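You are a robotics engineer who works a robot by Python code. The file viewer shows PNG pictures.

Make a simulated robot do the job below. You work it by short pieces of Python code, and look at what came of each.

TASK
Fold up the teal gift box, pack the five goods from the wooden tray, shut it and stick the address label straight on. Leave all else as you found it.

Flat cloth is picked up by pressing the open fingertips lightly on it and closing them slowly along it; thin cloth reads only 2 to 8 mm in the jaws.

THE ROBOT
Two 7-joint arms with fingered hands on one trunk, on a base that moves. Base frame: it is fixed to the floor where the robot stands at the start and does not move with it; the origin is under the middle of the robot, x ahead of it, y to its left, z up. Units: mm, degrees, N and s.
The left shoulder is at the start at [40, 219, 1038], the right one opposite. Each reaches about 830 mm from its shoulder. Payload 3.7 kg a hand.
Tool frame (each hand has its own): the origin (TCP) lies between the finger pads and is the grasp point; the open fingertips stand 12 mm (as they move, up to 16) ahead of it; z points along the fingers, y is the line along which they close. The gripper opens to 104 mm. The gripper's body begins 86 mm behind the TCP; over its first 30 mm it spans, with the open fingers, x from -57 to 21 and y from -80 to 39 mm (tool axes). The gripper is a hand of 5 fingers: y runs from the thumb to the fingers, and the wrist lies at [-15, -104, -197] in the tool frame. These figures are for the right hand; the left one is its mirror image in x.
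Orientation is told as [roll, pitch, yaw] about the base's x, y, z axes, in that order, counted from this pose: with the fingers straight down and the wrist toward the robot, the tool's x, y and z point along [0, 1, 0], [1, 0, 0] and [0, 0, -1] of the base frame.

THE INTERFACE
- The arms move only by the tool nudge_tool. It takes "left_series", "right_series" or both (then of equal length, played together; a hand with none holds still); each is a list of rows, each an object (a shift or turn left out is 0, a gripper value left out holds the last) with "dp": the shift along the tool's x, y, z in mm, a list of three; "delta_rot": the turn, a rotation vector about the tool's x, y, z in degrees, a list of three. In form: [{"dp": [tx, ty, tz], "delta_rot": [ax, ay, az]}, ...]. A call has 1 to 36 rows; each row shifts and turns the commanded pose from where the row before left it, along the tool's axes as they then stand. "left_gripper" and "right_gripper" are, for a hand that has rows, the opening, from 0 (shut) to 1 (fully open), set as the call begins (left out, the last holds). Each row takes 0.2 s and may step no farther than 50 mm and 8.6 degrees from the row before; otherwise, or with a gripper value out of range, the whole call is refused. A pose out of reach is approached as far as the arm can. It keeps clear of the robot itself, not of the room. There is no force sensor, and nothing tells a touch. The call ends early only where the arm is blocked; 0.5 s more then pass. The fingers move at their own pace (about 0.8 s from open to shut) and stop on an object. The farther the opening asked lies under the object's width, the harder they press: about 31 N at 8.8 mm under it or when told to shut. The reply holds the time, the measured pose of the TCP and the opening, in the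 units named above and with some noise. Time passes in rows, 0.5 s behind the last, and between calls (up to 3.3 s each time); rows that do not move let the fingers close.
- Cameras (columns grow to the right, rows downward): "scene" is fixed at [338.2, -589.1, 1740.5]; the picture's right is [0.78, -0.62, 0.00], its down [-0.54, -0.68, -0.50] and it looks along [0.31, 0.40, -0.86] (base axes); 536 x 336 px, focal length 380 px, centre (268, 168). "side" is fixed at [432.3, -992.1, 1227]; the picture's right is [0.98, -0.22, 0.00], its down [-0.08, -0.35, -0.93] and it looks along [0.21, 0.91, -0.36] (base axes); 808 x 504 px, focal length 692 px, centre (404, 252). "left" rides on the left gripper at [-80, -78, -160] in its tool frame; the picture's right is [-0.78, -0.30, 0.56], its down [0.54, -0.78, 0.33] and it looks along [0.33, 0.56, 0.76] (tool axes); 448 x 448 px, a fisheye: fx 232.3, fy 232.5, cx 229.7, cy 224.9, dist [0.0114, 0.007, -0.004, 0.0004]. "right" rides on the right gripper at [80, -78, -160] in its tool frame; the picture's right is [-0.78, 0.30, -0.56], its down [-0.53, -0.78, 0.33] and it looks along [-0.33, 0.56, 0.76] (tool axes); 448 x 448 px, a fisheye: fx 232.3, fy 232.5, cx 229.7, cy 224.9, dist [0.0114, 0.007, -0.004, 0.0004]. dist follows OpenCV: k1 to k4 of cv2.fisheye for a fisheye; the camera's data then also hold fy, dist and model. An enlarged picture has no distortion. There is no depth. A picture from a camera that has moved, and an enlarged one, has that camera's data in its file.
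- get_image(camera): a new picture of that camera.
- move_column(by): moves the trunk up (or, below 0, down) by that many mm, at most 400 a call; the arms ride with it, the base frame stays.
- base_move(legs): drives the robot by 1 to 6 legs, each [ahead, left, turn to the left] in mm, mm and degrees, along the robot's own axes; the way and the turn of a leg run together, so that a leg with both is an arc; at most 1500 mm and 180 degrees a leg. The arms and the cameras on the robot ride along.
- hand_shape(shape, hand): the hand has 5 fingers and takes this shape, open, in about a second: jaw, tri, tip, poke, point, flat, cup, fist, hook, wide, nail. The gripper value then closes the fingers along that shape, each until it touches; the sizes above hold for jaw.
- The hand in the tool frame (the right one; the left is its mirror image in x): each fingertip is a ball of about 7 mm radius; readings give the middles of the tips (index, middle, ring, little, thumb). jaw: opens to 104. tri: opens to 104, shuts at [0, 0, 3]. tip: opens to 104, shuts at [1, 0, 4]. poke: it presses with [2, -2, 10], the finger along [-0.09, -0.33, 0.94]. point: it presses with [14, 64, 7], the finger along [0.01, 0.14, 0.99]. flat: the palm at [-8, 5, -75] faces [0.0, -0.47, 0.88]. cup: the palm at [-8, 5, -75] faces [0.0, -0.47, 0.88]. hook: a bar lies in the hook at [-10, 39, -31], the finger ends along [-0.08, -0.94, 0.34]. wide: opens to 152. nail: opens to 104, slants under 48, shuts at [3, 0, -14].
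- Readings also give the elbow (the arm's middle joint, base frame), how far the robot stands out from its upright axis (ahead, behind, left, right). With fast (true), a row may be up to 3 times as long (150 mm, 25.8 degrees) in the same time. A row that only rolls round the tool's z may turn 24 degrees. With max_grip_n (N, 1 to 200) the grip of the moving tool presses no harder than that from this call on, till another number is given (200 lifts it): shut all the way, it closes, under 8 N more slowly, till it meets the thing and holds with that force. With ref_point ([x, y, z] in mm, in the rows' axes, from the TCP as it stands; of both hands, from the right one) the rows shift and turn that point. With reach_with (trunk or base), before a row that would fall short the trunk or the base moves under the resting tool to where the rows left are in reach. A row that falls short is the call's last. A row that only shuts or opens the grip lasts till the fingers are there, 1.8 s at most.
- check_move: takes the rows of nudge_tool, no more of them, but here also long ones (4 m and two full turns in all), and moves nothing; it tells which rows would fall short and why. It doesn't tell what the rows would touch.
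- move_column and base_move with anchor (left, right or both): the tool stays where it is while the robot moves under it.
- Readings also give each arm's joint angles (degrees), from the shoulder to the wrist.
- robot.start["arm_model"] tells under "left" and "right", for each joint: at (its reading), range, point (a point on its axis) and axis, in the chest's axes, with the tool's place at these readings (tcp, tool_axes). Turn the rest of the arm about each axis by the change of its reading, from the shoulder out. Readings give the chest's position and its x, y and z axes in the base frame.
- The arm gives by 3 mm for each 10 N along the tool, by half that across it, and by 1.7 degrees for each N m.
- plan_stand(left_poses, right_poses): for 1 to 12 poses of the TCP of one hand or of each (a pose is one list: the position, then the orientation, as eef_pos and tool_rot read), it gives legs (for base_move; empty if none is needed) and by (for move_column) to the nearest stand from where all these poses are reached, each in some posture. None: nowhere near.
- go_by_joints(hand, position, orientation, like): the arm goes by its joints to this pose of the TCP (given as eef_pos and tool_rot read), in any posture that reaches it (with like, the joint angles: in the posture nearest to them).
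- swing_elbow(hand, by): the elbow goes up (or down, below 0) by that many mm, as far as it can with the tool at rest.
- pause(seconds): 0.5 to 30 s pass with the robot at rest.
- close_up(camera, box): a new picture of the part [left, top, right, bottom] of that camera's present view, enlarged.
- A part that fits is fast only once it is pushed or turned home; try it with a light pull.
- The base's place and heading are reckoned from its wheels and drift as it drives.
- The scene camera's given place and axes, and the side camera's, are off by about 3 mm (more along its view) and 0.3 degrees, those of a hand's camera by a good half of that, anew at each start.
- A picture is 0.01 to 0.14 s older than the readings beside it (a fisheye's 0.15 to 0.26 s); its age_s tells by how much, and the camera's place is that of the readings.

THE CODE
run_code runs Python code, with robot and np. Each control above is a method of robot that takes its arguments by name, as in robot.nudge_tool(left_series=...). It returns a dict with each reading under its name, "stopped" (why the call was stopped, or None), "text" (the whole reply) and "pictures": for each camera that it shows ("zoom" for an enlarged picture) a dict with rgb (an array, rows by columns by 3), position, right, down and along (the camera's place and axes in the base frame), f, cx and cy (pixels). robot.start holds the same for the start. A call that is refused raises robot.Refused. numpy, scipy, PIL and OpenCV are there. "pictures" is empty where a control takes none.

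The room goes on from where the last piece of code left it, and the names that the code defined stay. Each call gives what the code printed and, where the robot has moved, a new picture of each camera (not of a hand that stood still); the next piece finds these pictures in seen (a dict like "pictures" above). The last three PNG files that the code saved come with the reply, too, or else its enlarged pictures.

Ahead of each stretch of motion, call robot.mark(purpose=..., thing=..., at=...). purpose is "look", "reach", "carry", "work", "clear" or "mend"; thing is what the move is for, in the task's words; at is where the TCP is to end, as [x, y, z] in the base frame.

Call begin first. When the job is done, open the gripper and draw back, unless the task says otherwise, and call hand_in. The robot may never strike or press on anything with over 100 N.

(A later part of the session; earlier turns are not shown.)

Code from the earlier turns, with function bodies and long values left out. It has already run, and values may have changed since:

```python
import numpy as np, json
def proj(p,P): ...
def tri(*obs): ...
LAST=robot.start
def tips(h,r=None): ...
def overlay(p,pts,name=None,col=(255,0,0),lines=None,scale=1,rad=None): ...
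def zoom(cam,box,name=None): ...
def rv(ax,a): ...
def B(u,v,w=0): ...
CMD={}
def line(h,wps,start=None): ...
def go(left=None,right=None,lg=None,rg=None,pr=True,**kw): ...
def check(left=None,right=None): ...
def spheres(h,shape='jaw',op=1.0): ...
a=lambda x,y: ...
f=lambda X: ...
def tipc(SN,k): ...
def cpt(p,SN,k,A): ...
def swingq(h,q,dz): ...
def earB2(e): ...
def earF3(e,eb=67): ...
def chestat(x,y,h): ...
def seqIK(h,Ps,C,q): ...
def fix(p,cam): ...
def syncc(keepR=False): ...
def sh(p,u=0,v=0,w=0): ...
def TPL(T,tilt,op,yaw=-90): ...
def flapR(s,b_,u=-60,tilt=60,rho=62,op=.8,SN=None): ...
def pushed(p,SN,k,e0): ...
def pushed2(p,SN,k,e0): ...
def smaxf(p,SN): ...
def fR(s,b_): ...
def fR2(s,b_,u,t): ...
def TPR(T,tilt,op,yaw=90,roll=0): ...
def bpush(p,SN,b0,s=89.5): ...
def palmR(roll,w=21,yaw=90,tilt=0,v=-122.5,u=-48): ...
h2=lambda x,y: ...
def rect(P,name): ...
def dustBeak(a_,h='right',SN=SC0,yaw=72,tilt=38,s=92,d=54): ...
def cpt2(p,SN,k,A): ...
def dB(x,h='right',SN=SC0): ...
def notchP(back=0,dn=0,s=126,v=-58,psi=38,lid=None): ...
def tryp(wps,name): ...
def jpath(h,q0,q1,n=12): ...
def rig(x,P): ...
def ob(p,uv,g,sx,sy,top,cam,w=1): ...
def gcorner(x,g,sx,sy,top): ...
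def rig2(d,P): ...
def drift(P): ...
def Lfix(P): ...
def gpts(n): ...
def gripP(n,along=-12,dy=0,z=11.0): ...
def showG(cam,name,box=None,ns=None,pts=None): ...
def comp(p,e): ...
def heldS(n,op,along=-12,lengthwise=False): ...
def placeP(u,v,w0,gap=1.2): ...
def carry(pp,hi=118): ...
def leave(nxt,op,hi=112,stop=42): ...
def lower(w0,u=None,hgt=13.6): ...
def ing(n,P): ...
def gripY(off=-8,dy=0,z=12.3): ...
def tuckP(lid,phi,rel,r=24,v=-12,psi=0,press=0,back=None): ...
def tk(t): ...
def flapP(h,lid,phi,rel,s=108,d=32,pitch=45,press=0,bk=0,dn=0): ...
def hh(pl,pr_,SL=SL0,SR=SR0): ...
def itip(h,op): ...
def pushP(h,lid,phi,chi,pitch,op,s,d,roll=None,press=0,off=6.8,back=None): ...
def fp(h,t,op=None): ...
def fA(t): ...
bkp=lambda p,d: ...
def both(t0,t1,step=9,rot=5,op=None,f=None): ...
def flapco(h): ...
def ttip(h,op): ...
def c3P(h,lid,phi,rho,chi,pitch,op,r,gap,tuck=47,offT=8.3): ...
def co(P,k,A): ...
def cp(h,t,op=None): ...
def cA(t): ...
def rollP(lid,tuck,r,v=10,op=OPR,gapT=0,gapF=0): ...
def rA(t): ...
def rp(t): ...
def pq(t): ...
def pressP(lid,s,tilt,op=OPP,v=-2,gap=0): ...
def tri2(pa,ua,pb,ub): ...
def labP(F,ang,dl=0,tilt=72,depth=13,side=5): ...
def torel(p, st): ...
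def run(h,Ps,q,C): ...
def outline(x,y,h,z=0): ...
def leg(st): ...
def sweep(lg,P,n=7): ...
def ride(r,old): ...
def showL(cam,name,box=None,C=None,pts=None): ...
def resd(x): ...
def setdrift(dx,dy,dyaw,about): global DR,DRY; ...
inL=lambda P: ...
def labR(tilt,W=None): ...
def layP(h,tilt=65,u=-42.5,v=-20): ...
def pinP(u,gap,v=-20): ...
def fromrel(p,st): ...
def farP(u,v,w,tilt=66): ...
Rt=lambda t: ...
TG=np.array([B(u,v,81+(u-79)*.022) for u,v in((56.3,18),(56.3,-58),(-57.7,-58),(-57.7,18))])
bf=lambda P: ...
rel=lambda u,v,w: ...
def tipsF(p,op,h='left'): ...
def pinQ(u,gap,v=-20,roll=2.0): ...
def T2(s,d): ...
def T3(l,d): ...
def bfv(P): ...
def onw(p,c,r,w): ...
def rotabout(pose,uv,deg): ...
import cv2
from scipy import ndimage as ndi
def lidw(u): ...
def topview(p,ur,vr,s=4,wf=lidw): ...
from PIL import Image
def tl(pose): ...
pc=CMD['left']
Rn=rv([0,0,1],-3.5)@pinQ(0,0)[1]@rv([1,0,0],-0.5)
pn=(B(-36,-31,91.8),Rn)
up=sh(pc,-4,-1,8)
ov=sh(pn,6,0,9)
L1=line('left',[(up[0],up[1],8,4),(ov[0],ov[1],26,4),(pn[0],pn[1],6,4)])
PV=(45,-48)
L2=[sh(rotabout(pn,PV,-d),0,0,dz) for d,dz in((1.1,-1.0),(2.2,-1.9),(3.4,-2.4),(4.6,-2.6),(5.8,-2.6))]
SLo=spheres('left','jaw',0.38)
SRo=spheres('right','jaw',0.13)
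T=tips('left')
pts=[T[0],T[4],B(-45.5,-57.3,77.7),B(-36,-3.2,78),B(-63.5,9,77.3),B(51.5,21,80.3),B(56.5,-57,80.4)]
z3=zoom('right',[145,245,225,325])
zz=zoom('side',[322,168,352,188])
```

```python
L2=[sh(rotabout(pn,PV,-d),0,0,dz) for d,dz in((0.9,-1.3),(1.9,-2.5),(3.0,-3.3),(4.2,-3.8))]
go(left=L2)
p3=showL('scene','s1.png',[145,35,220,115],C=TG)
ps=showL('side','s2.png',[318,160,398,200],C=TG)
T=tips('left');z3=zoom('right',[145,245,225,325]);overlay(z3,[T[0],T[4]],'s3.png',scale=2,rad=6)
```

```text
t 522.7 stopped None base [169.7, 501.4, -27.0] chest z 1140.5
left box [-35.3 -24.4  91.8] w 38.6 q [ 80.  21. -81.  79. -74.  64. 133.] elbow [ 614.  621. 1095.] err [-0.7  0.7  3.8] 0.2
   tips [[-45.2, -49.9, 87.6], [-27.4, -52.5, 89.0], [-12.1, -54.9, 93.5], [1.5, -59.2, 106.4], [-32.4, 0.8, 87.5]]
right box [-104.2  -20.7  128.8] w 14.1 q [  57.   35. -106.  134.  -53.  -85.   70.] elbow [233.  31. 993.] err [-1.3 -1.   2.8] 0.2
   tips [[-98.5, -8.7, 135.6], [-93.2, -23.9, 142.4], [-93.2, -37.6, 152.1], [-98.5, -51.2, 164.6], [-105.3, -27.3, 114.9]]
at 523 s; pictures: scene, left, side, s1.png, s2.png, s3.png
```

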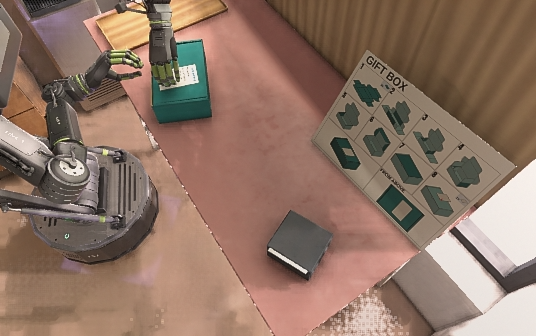

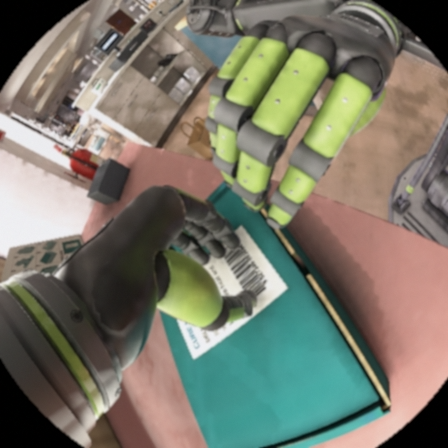

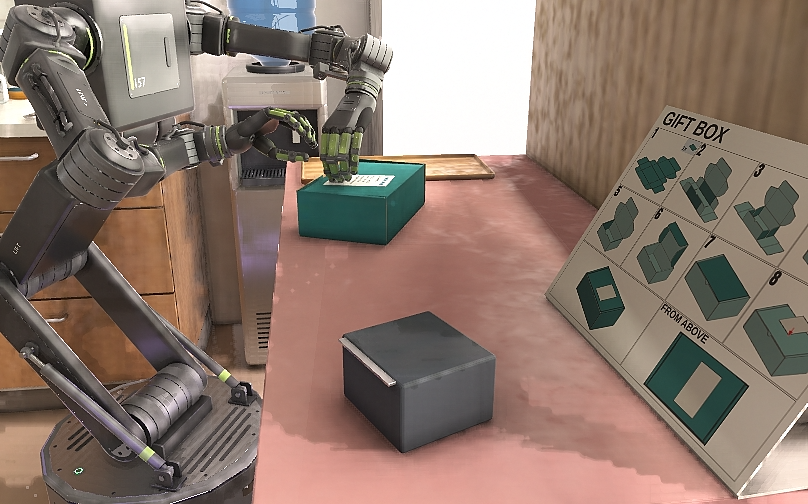

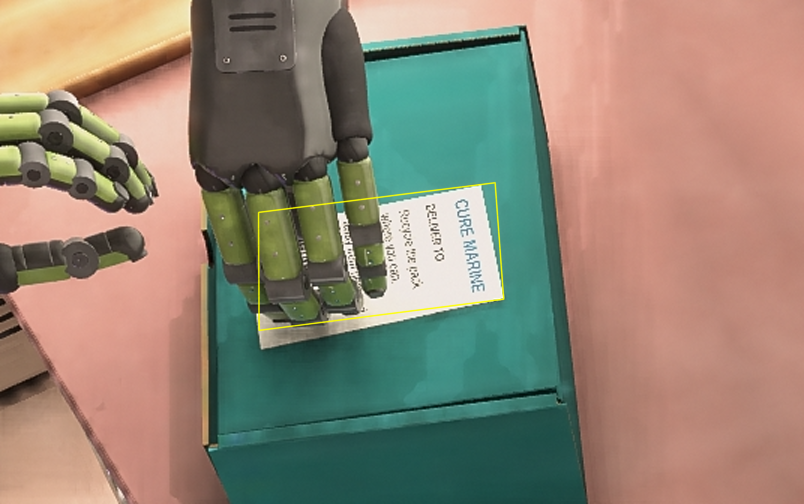

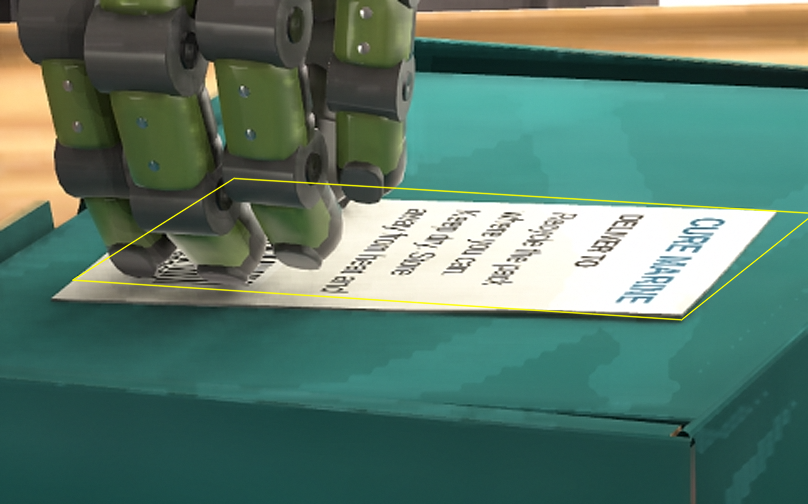

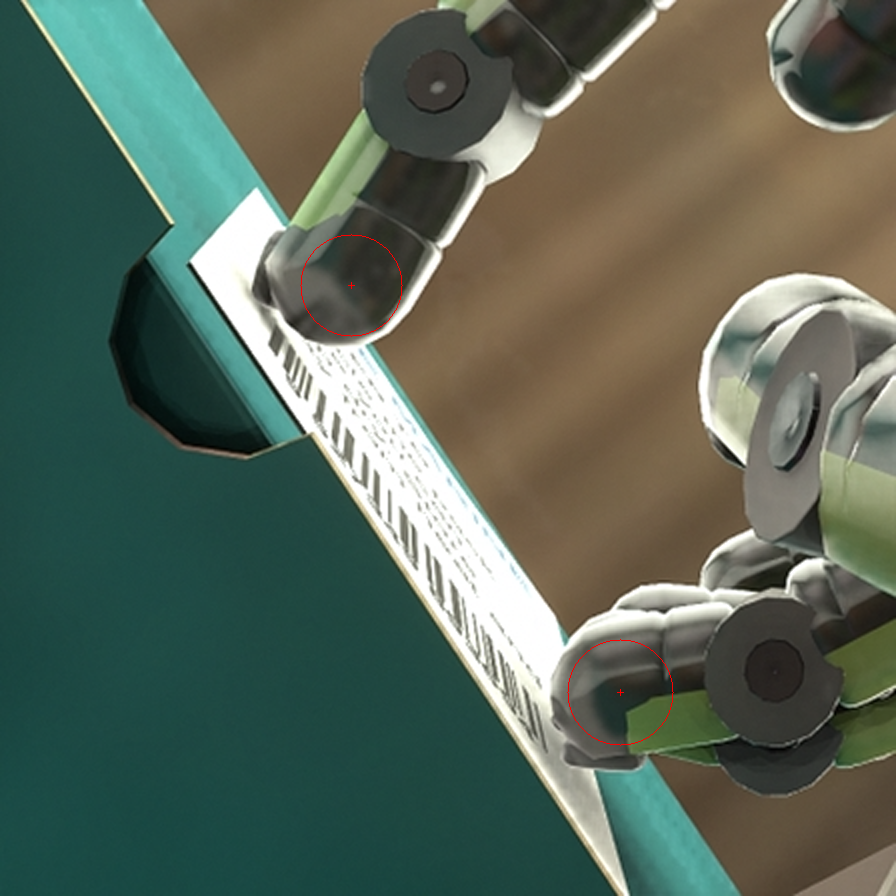

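```python
L3=[sh(rotabout(pn,PV,-d),0,0,dz) for d,dz in((5.3,-4.3),(6.4,-4.6),(7.5,-4.6))]
robot.mark(purpose='work',thing='address label',at=[float(x) for x in L3[-1][0]])
go(left=L3)
p3=showL('scene','s1.png',[145,35,220,115],C=TG)
ps=showL('side','s2.png',[318,160,398,200],C=TG)
T=tips('left');z3=zoom('right',[145,245,225,325]);overlay(z3,[T[0],T[4]],'s3.png',scale=2,rad=6)
```

```text
t 523.8 stopped None base [169.7, 501.4, -27.0] chest z 1140.5
left box [-33.6 -20.   92.2] w 39.0 q [ 80.  20. -80.  77. -72.  67. 128.] elbow [ 614.  620. 1093.] err [-0.5  0.6  5. ] 0.4
   tips [[-44.8, -44.9, 88.1], [-27.1, -48.4, 89.5], [-11.9, -51.5, 93.9], [1.5, -56.5, 106.7], [-29.8, 6.2, 88.9]]
right box [-104.3  -20.7  128.8] w 14.1 q [  57.   35. -106.  134.  -53.  -85.   70.] elbow [233.  31. 993.] err [-1.4 -0.9  2.8] 0.2
   tips [[-98.5, -8.6, 135.6], [-93.2, -23.8, 142.4], [-93.2, -37.5, 152.1], [-98.5, -51.2, 164.6], [-105.4, -27.2, 114.9]]
at 524 s; pictures: scene, left, side, s1.png, s2.png, s3.png
```

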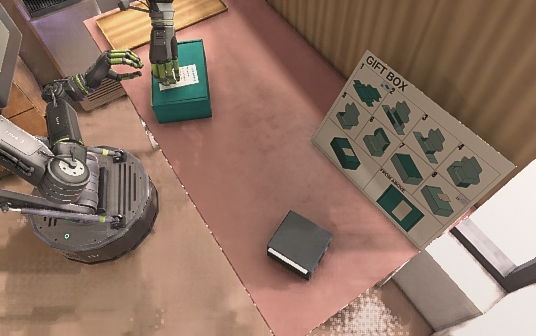

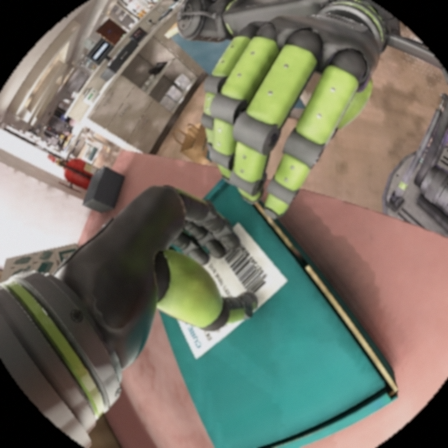

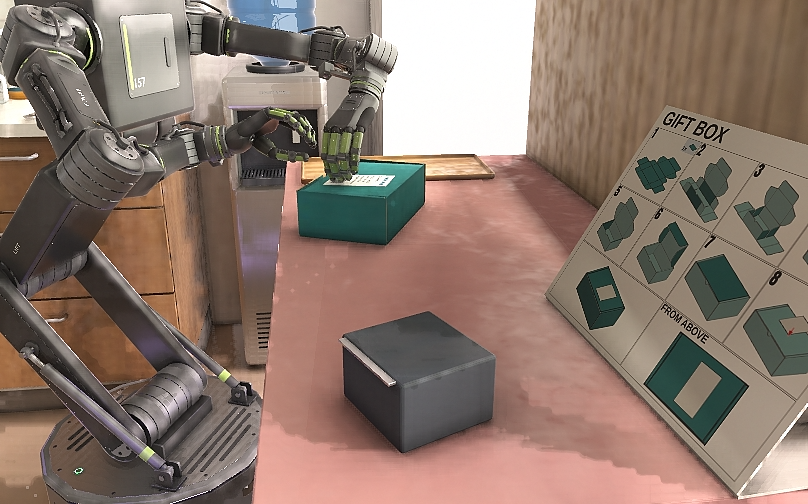

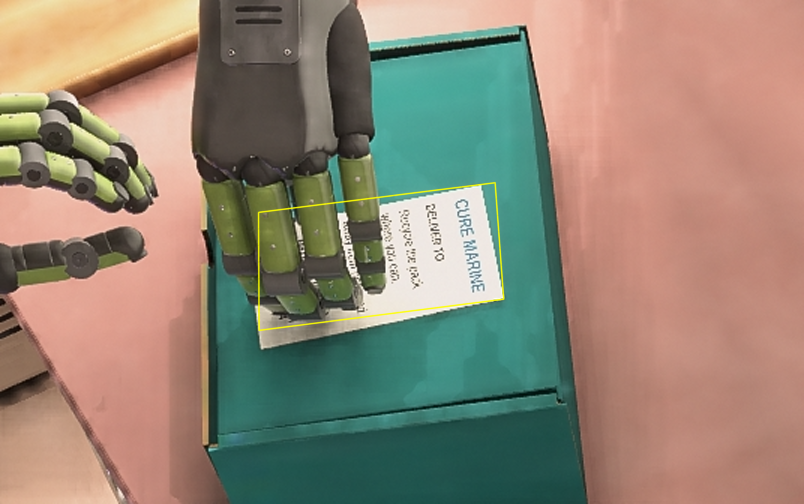

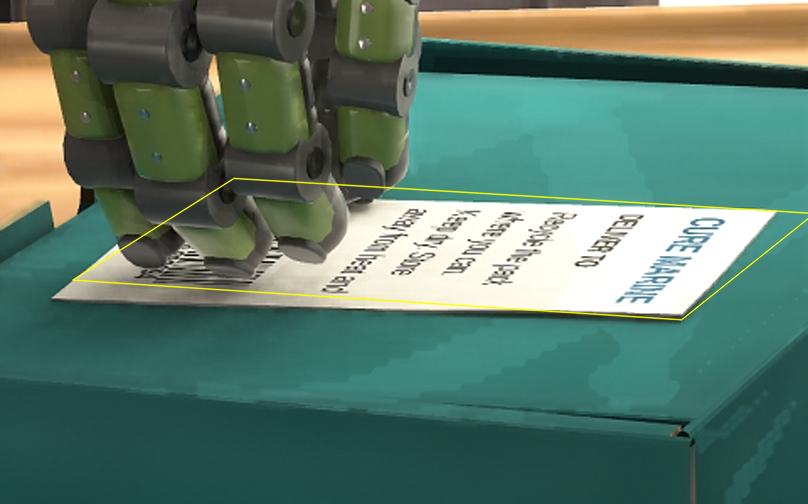

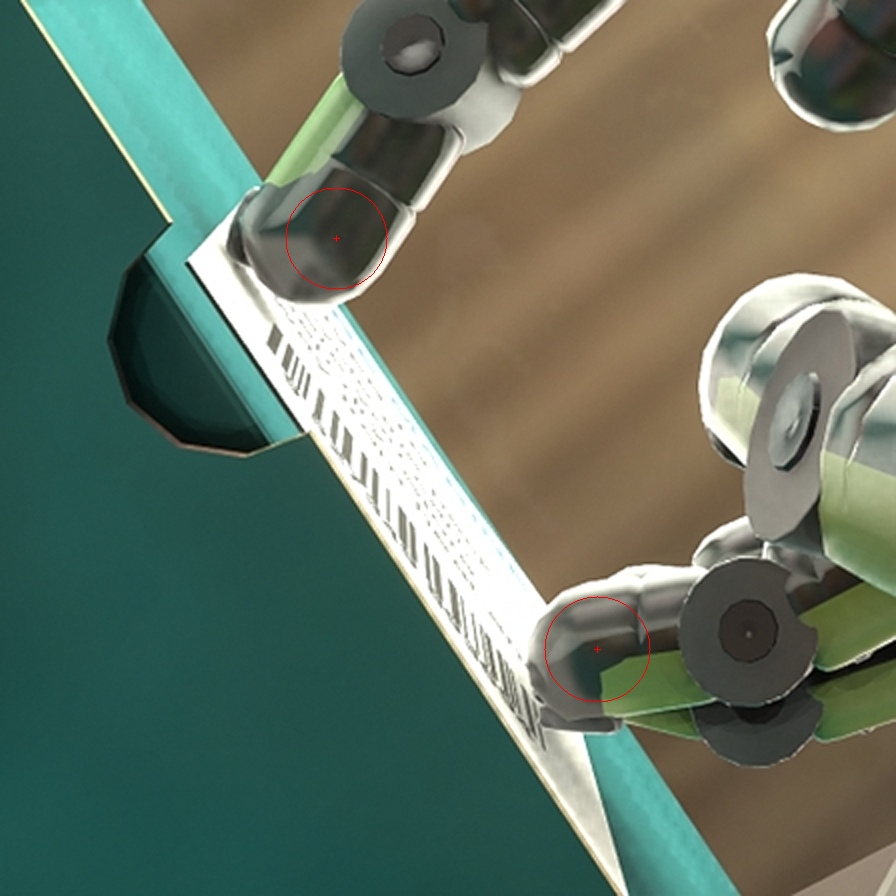

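```python
def edgefit(im,us,vs,axis,c0,c1,span,half=3.0,sign=None,chan=None):
    # axis 'u': edge runs along u ; c0,c1 = cross coordinate at span ends
    g=im.astype(float).sum(2) if chan is None else im.astype(float)@np.array(chan)
    g=ndi.gaussian_filter(g,1.5);out=[]
    for t in np.arange(span[0],span[1],1.0):
        c=c0+(c1-c0)*(t-span[0])/(span[1]-span[0]);cs=np.arange(c-half,c+half,0.05)
        if axis=='u': prof=ndi.map_coordinates(g,[(vs[0]-cs)/(vs[0]-vs[1]),np.full_like(cs,(t-us[0])/(us[1]-us[0]))],order=1)
        else: prof=ndi.map_coordinates(g,[np.full_like(cs,(vs[0]-t)/(vs[0]-vs[1])),(cs-us[0])/(us[1]-us[0])],order=1)
        d=np.gradient(ndi.gaussian_filter1d(prof,5));d=np.abs(d) if sign is None else np.maximum(d*sign,0)
        wt=np.maximum(d-0.5*d.max(),0);out.append((t,(wt*cs).sum()/wt.sum()))
    o=np.array(out);k=np.polyfit(o[:,0],o[:,1],1);res=o[:,1]-np.polyval(k,o[:,0])
    ang=np.degrees(np.arctan(k[0]))*(1 if axis=='u' else -1)
    return round(ang,2),round(k[1],1),round(res.std(),2)
res=[]
for it in range(2):
    zs=zoom('scene',[145,35,220,125])
    im,us,vs=topview(zs,(-100,100),(-135,135),4)
    print('label right',edgefit(im,us,vs,'u',-69,-59,(-50,52),sign=1))
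    print('label left',edgefit(im,us,vs,'u',13,17.3,(5,46),sign=-1))
    print('label far',edgefit(im,us,vs,'v',56,49.5,(-55,14),sign=-1))
    print('lid right',edgefit(im,us,vs,'u',-117,-116,(-70,70),half=2,sign=1))
    print('lid left',edgefit(im,us,vs,'u',113,114,(20,70),half=3,sign=-1))
    print('lid back',edgefit(im,us,vs,'v',80,77,(-110,105),half=4))
Image.fromarray(cv2.resize(im,None,fx=0.85,fy=0.85)).save('s1.png')
```

```text
label right (6.03, -64.0, 0.2)
label left (5.47, 12.7, 0.24)
label far (5.28, 51.3, 0.16)
lid right (0.14, -116.9, 0.19)
lid left (0.84, 113.2, 0.17)
lid back (0.04, 78.4, 0.94)
label right (6.03, -64.0, 0.2)
label left (5.47, 12.7, 0.24)
label far (5.28, 51.3, 0.16)
lid right (0.16, -116.9, 0.18)
lid left (0.84, 113.2, 0.17)
lid back (0.04, 78.4, 0.94)
at 524 s; pictures: s1.png
```

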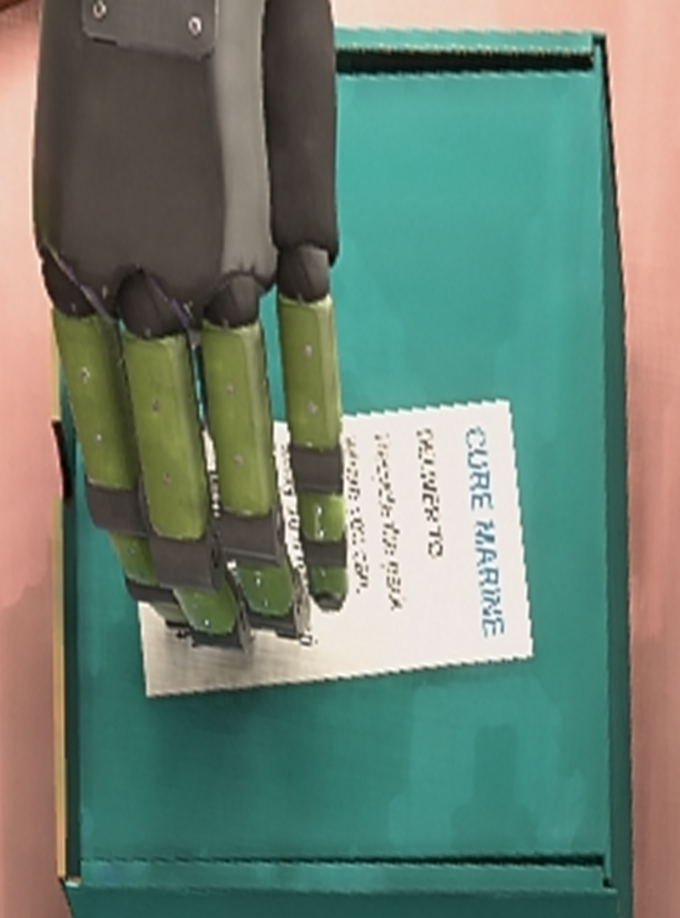

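```python
LCn=np.array([-4.3,-21.5]);th=np.radians(5.2);e1=np.array([np.cos(th),np.sin(th)]);e2=np.array([-np.sin(th),np.cos(th)])
def rubP(s,t=0,yaw=-1.0,dw=0):
    c=LCn+e1*s+e2*t
    w=87.2+(c[0]+33)*(89.4-87.2)/80+dw
    return (B(c[0],c[1],w),rv([0,0,1],yaw)@pinQ(0,0)[1]@rv([1,0,0],-0.5))
def lab(T): return [[round(float((np.array(t[:2])-LCn)@e1),1),round(float((np.array(t[:2])-LCn)@e2),1),t[2]] for t in T]
for op in(0.42,0.2,0.08,0.03):
    print(op,lab(tipsF(rubP(0,0),op)))
print(lab(tipsF(CMD['left'],0.38)))
for s in(-40,-45,-48): print(s,hh(rubP(s),CMD['right'],spheres('left','jaw',0.42),SRo))
```

```text
0.42 [[-9.0, -28.1, 85.0], [7.9, -29.9, 85.1], [24.0, -32.6, 89.7], [38.4, -33.6, 105.2], [3.3, 29.6, 84.6]]
0.2 [[-7.8, -16.8, 84.4], [9.2, -18.6, 84.8], [25.1, -21.2, 89.4], [39.4, -23.4, 103.4], [2.1, 18.2, 84.7]]
0.08 [[-7.1, -10.6, 84.2], [9.8, -12.3, 84.7], [25.5, -15.0, 89.3], [40.0, -17.8, 102.4], [1.4, 12.0, 84.8]]
0.03 [[-6.8, -8.0, 84.0], [10.2, -9.8, 84.6], [25.8, -12.4, 89.2], [40.2, -15.5, 102.0], [1.2, 9.4, 84.8]]
[[-41.7, -20.6, 84.1], [-25.4, -25.4, 84.3], [-10.0, -30.7, 88.9], [3.9, -34.5, 104.1], [-20.8, 30.1, 83.9]]
-40 (21, 'palm', 'r2')
-45 (16, 'palm', 'r2')
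-48 (14, 'palm', 'r2')
at 524 s; pictures: none, as the robot has not moved
```

```python
robot.mark(purpose='work',thing='address label',at=[float(x) for x in rubP(50)[0]])
S1=[rubP(-22,2,-8),rubP(-11,1,-5),rubP(2,0,-2.5)]
go(left=S1,lg=0.42)
p3=showL('scene','s1.png',[145,35,220,115],C=TG)
```

```text
t 525.0 stopped None base [169.7, 501.5, -27.0] chest z 1140.5
left box [ -3.1 -21.1  90.5] w 45.9 q [ 81.  19. -81.  72. -75.  64. 133.] elbow [ 613.  608. 1096.] err [-0.8  0.2  2.5] 0.4
   tips [[-10.7, -49.9, 87.6], [7.3, -50.8, 87.0], [22.7, -51.1, 92.4], [37.9, -53.9, 104.5], [-2.0, 11.8, 86.6]]
right box [-104.4  -20.4  128.9] w 14.1 q [  57.   35. -106.  134.  -53.  -85.   70.] elbow [233.  31. 993.] err [-1.5 -0.6  2.9] 0.3
   tips [[-98.7, -8.4, 135.7], [-93.3, -23.5, 142.5], [-93.4, -37.2, 152.2], [-98.6, -50.9, 164.7], [-105.5, -26.9, 115.0]]
at 525 s; pictures: scene, left, side, s1.png
```

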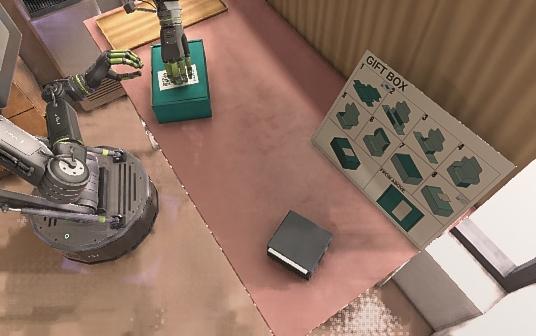

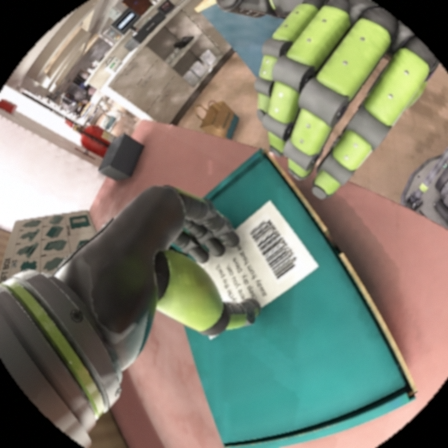

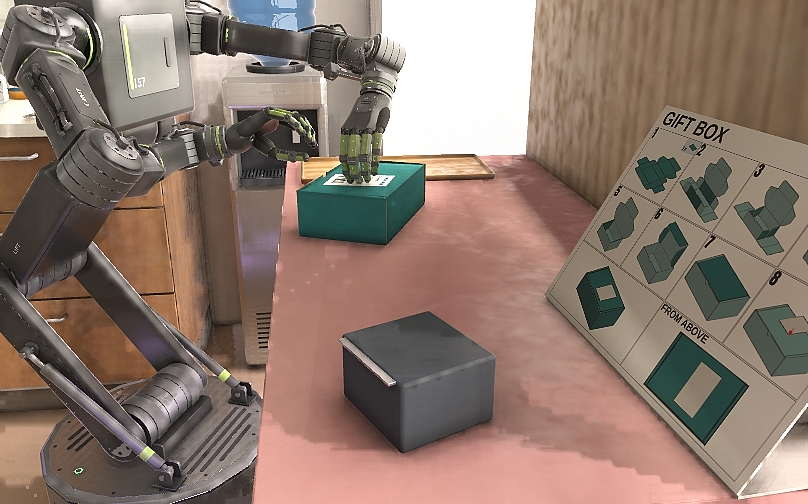

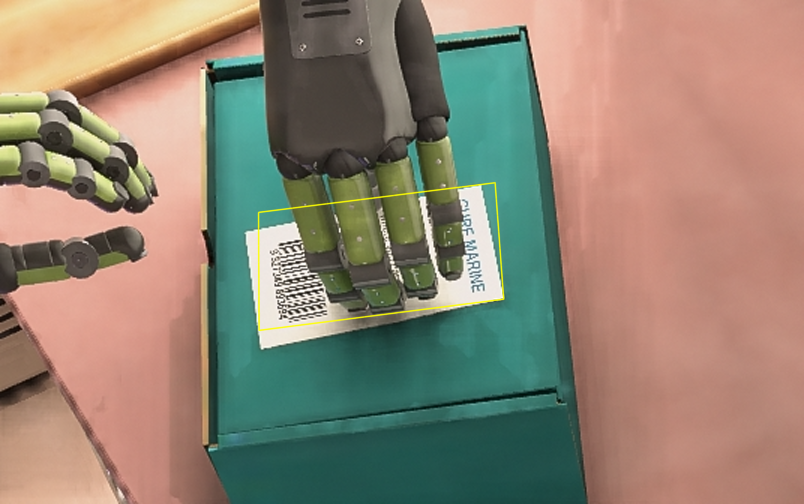

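```python
T=tips('left');z3=zoom('right',[145,245,225,325]);overlay(z3,[T[0],T[4],B(-10.7,-49.9,78.6),B(-2,11.8,78.8)],'s1.png',scale=2,rad=6)
zz=zoom('side',[335,168,375,193]);overlay(zz,[T[0],T[1],B(-10.7,-49.9,78.6)],'s2.png',scale=1,rad=6)
zl=zoom('left',[205,215,325,335]);overlay(zl,None,'s3.png',scale=2)
print(LAST['text'][:1500])
```

```text
t: 525.0
left_eef_pos: [623.2, 235.8, 913.5]
left_tool_rot: [2.2, -1.2, -120.7]
left_width: 45.9
left_shape: jaw
left_fingertips: [[-6.6, 29.0, 3.3], [11.4, 29.1, 4.6], [27.0, 28.9, -0.3], [42.8, 31.3, -11.7], [-0.4, -33.0, 3.2]]
left_joint angles: [81.1, 18.6, -80.9, 72.4, -74.8, 63.7, 133.2]
left_elbow: [613.2, 607.7, 1095.9]
right_eef_pos: [534.3, 284.5, 951.9]
right_tool_rot: [-46.2, -53.9, 28.6]
right_width: 14.1
right_shape: jaw
right_fingertips: [[6.0, 13.3, 3.3], [-11.4, 13.0, 4.3], [-27.4, 14.1, -0.7], [-43.2, 15.7, -11.6], [0.5, -14.8, 4.2]]
right_joint angles: [57.3, 35.1, -105.6, 133.5, -52.8, -85.0, 69.7]
right_elbow: [233.2, 31.3, 993.1]
left joints allow a turn about the tool's z of: [60.0, -20.0]
trunk travel left (down, up): [-377.0, 94.0]
robot x, y, heading: [169.7, 501.5, -27.0]
stands out: [589.0, 358.0, 373.0, 455.0]
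chest position: [172.7, 498.1, 1140.5]
chest axes: [[0.8913, -0.4534, -0.0011], [0.4534, 0.8913, 0.0003], [0.0009, -0.0008, 1.0]]
at 525 s; pictures: s1.png, s2.png, s3.png
```

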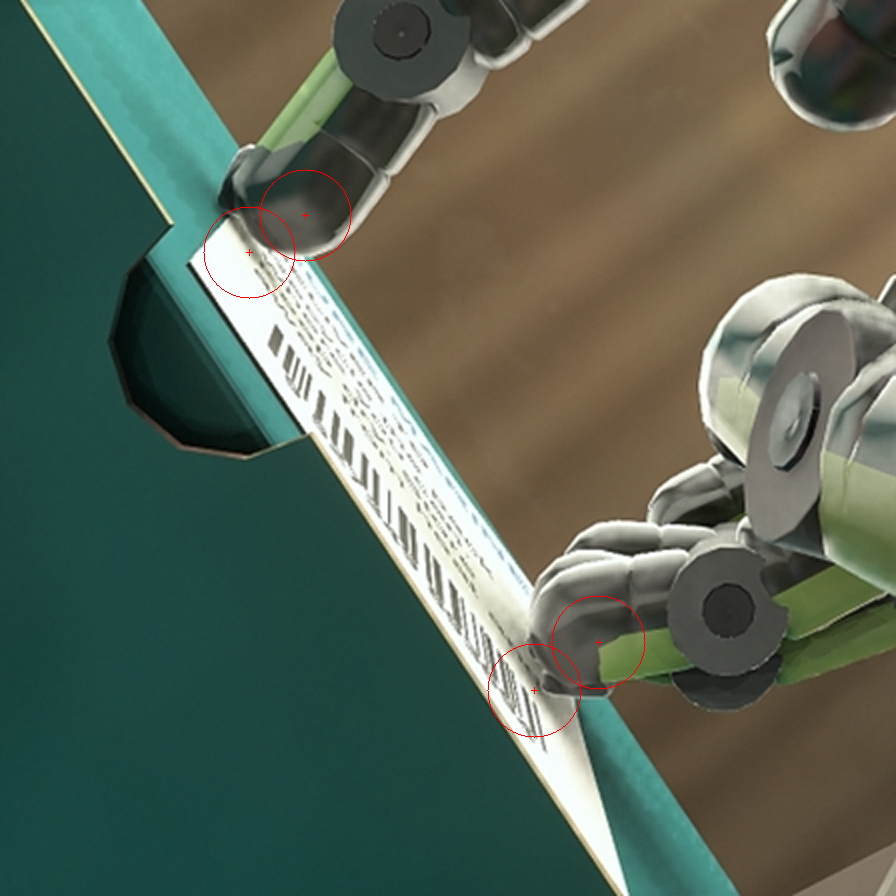

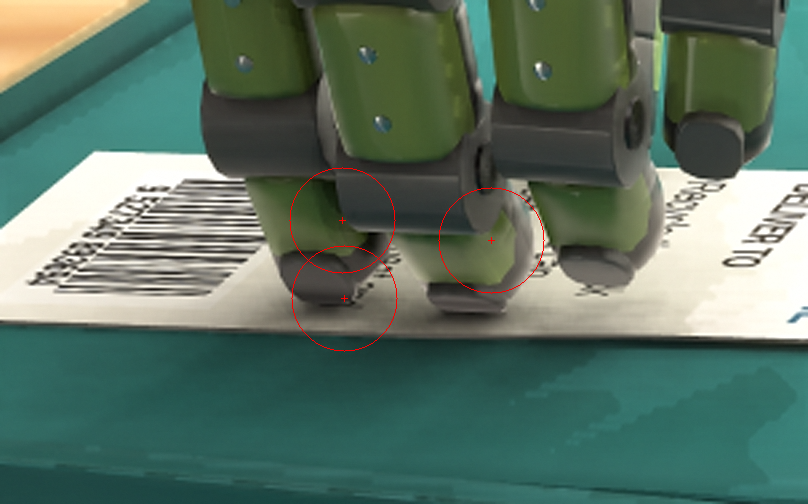

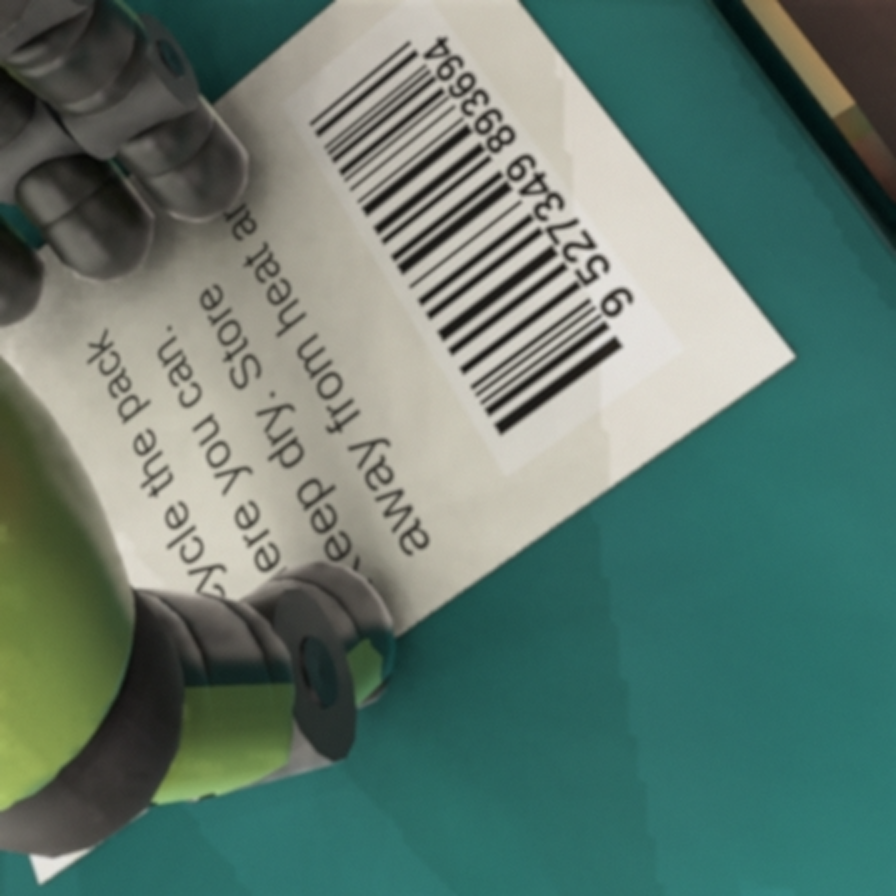

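```python
S2=[rubP(s,-1,-1.5,dw) for s,dw in((12,-1.2),(25,-1.7),(38,-1.7),(49,-1.7))]
go(left=S2,lg=0.33)
p3=showL('scene','s1.png',[145,35,220,115],C=TG)
ps=showL('side','s2.png',[318,160,398,200],C=TG)
```

```text
t 526.3 stopped None base [169.7, 501.4, -27.0] chest z 1141.1
left box [ 43.4 -20.5  92.8] w 36.2 q [ 82.  12. -79.  55. -72.  68. 124.] elbow [ 603.  574. 1103.] err [-1.2 -2.5  5.2] 0.2
   tips [[36.4, -44.2, 89.5], [53.9, -47.1, 89.6], [70.1, -46.5, 94.1], [84.0, -48.2, 106.9], [42.4, 6.4, 89.1]]
right box [-105.6  -22.5  127. ] w 14.1 q [  57.   35. -106.  133.  -53.  -85.   70.] elbow [233.  31. 993.] err [-2.7 -2.7  1. ] 0.3
   tips [[-99.8, -10.5, 133.8], [-94.5, -25.6, 140.6], [-94.5, -39.3, 150.3], [-99.8, -53.0, 162.8], [-106.7, -29.0, 113.1]]
at 526 s; pictures: scene, left, side, s1.png, s2.png
```

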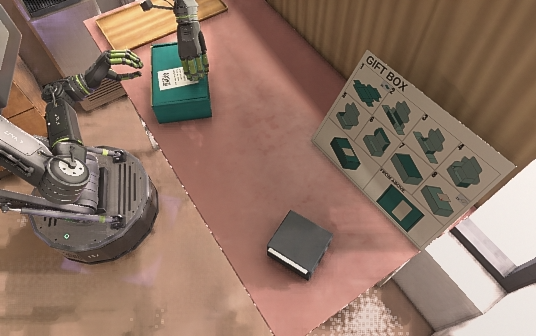

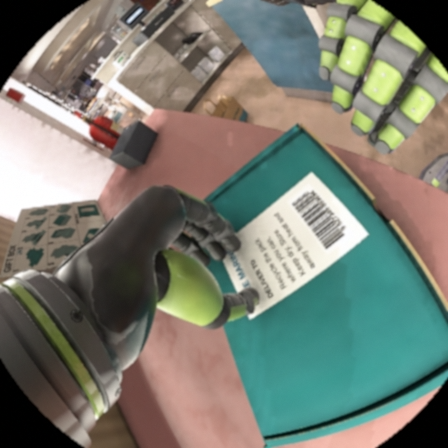

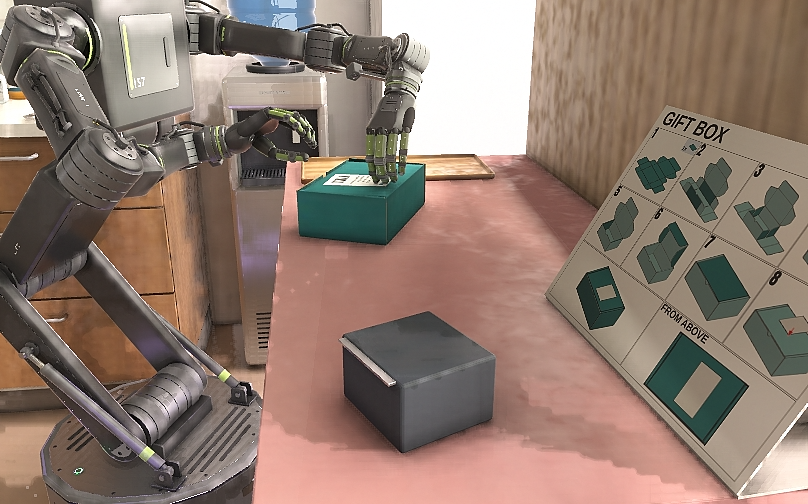

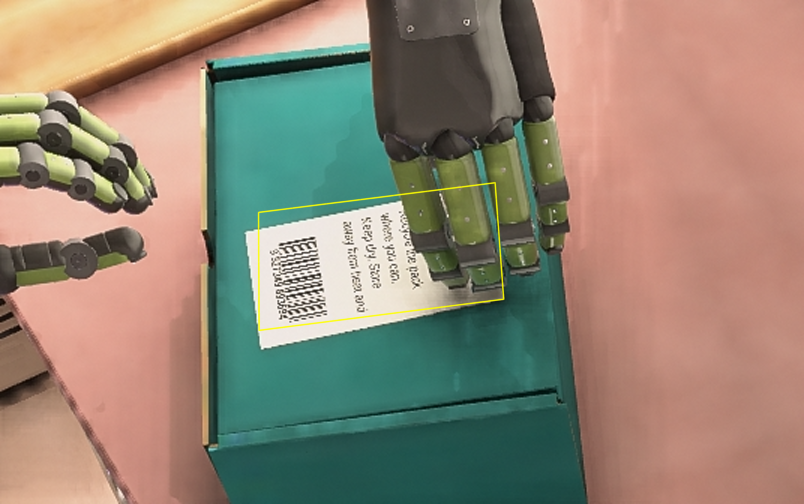

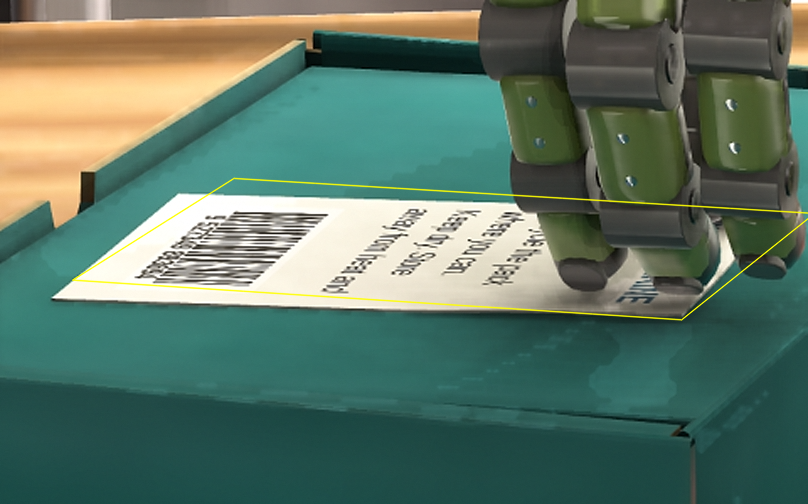

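```python
S3=[rubP(s,0,-1.5,dw) for s,dw in((49,-1.5),(44,-1.3),(30,-1.2),(13,-1.2),(-4,-1.2),(-20,-1.2),(-34,-1.2),(-44,-1.2))]
robot.mark(purpose='work',thing='address label',at=[float(x) for x in S3[-1][0]])
go(left=S3,lg=0.04)
p3=showL('scene','s1.png',[145,35,220,115],C=TG)
ps=showL('side','s2.png',[318,160,398,200],C=TG)
zz=zoom('side',[355,172,395,197],'s3.png')
```

```text
t 528.4 stopped None base [169.7, 501.4, -27.0] chest z 1140.9
left box [-49.8 -26.8  89.5] w 5.3 q [ 81.  24. -83.  87. -79.  59. 144.] elbow [ 620.  641. 1099.] err [-1.7 -1.3  3.9] 0.5
   tips [[-56.3, -33.0, 87.0], [-38.5, -34.3, 87.6], [-22.9, -37.0, 91.4], [-8.8, -38.9, 103.8], [-49.7, -20.8, 87.9]]
right box [-104.1  -21.4  127.9] w 14.1 q [  57.   35. -106.  134.  -53.  -85.   70.] elbow [233.  31. 993.] err [-1.2 -1.6  1.9] 0.2
   tips [[-98.4, -9.4, 134.7], [-93.1, -24.5, 141.5], [-93.1, -38.2, 151.3], [-98.4, -51.8, 163.7], [-105.2, -28.0, 114.0]]
at 528 s; pictures: scene, left, side, s1.png, s2.png, s3.png
```

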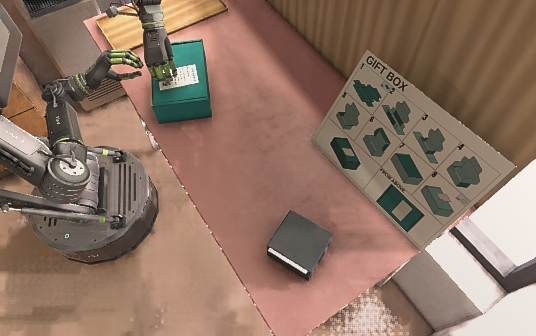

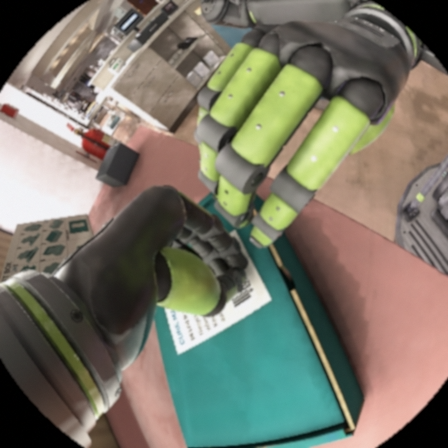

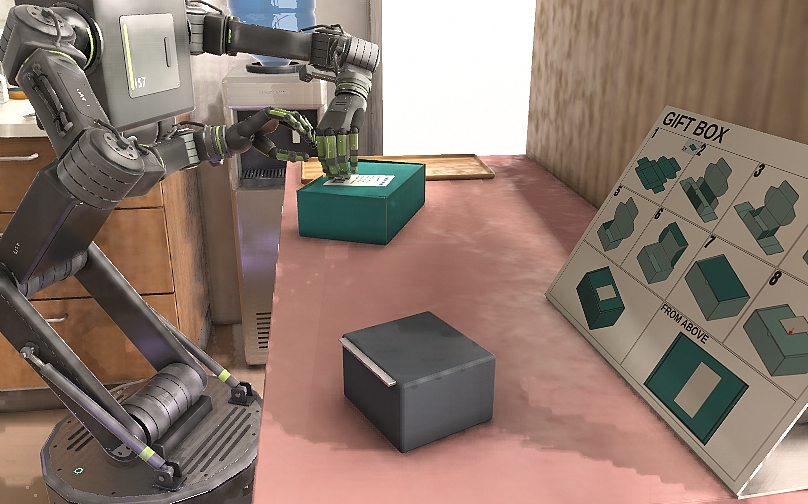

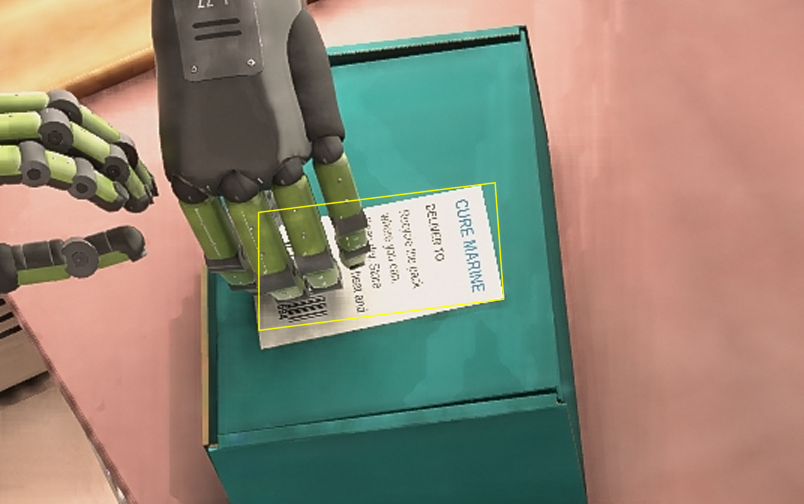

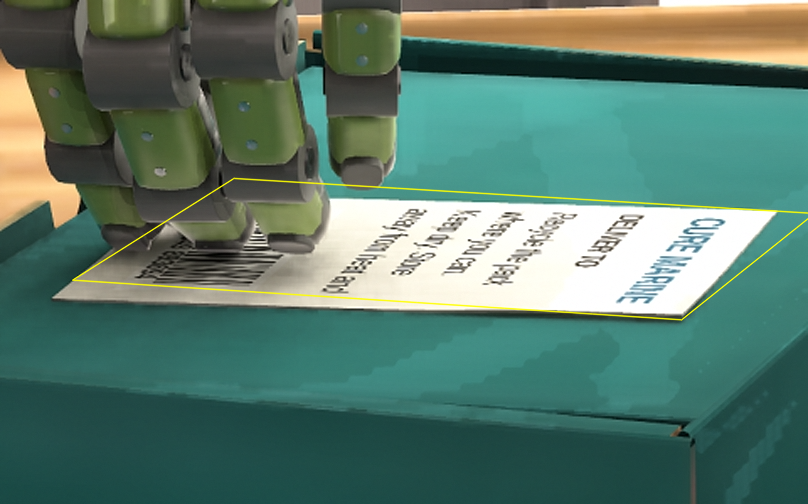

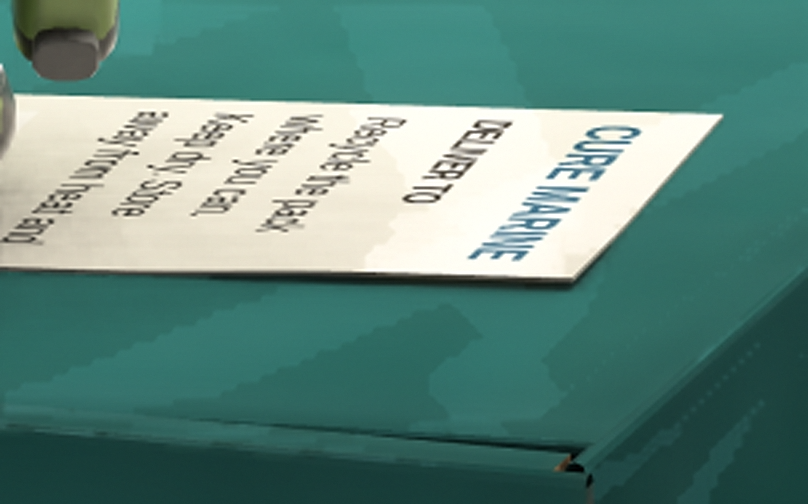

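```python
S4=[rubP(s,t,-1.5,dw) for s,t,dw in((-45,-1.5,-1.2),(-44,-3,-1.2),(-36,-3,-1.3),(-20,-3,-1.5),(-3,-3,-1.7),(14,-3.5,-2),(30,-4,-2.3),(45,-4,-2.5),(56,-4,-2.8),(58,-4,-3))]
robot.mark(purpose='work',thing='address label',at=[float(x) for x in S4[-1][0]])
go(left=S4,lg=0.42)
p3=showL('scene','s1.png',[145,35,220,115],C=TG)
ps=showL('side','s2.png',[318,160,398,200],C=TG)
zz=zoom('side',[355,172,395,197],'s3.png')
```

```text
t 530.9 stopped None base [169.7, 501.4, -27.0] chest z 1141.2
left box [ 50.3 -22.3  92. ] w 42.8 q [ 82.  10. -79.  51. -72.  68. 122.] elbow [ 603.  564. 1102.] err [-3.6 -2.1  5.4] 0.3
   tips [[43.8, -51.3, 88.6], [60.8, -50.6, 89.8], [78.4, -52.1, 92.8], [92.4, -53.8, 106.4], [47.5, 5.4, 88.5]]
right box [-105.4  -21.   127.4] w 14.1 q [  57.   35. -106.  133.  -53.  -85.   70.] elbow [233.  31. 993.] err [-2.5 -1.3  1.4] 0.4
   tips [[-99.7, -9.1, 134.3], [-94.4, -24.2, 141.0], [-94.4, -37.9, 150.7], [-99.7, -51.7, 163.1], [-106.5, -27.6, 113.5]]
at 531 s; pictures: scene, left, side, s1.png, s2.png, s3.png
```

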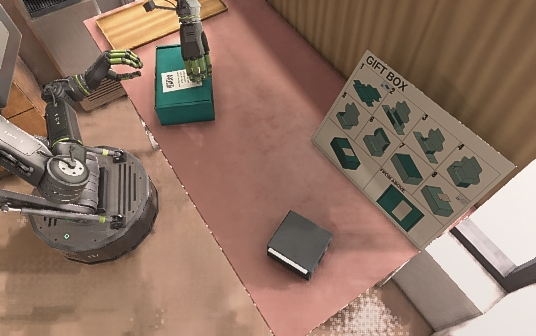

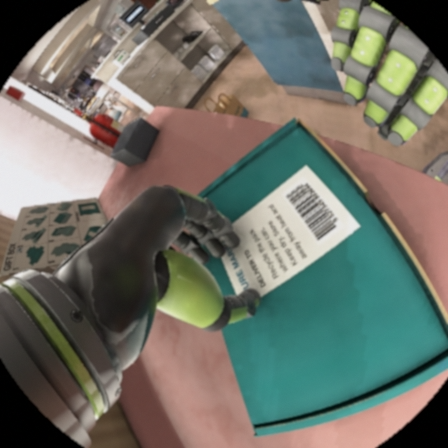

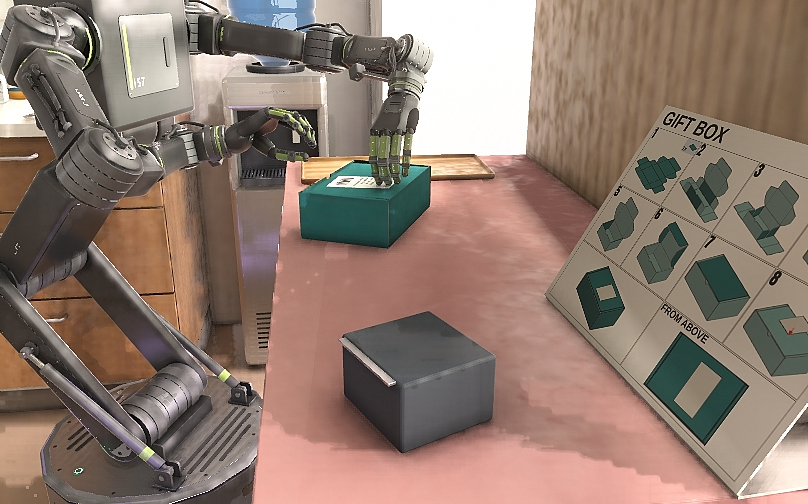

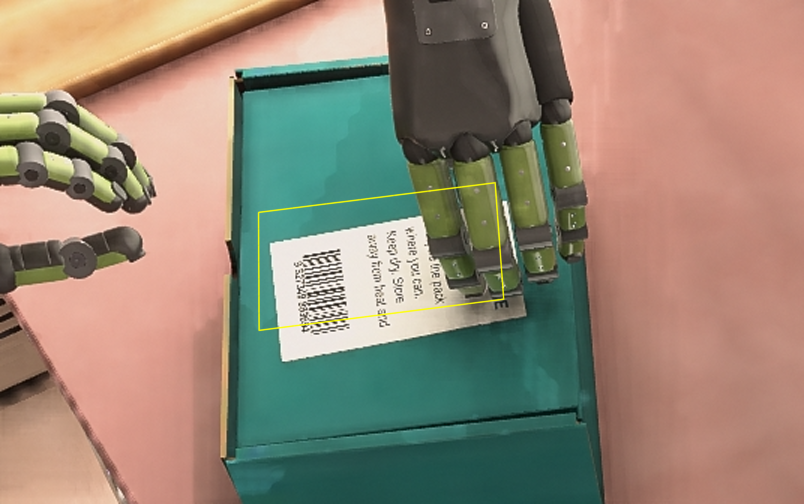

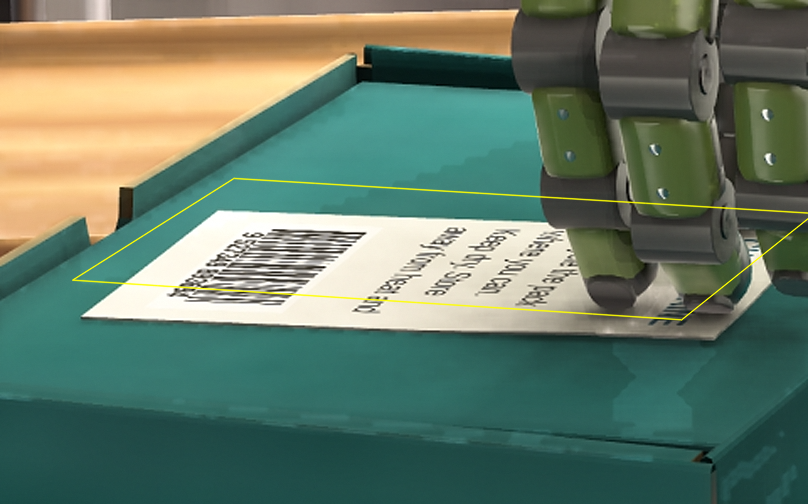

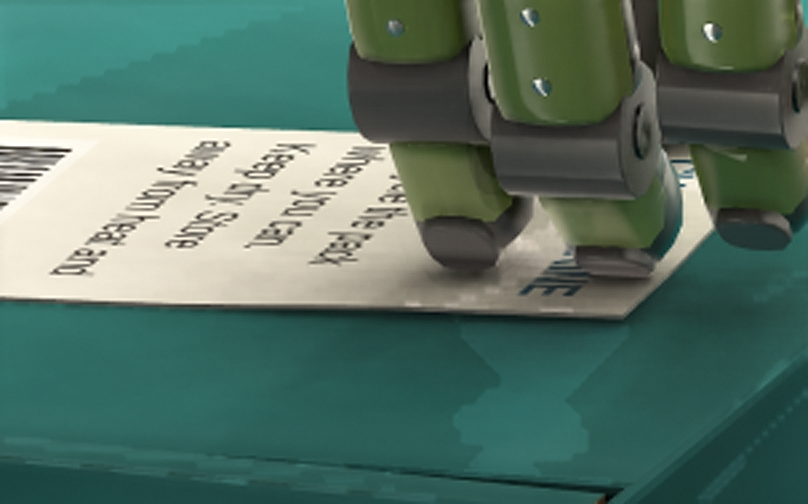

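```python
def T4(s,d):
    r=tri((p3,*a(*s)),(ps,*d));return np.round(bfv(r[0]),1),r[1]
nl=T4((270,242),(218,211));nr=T4((281,362),(80,317));fr=T4((527,317),(714,339))
print(nl,nr,fr)
```

```text
(array([-52.6,  -1.6,  77. ]), [0.3, 0.3]) (array([-47.6, -78.5,  77.4]), [0.1, 0.1]) (array([ 66.8, -71.8,  81.5]), [0.1, 0.1])
at 531 s; pictures: none, as the robot has not moved
```

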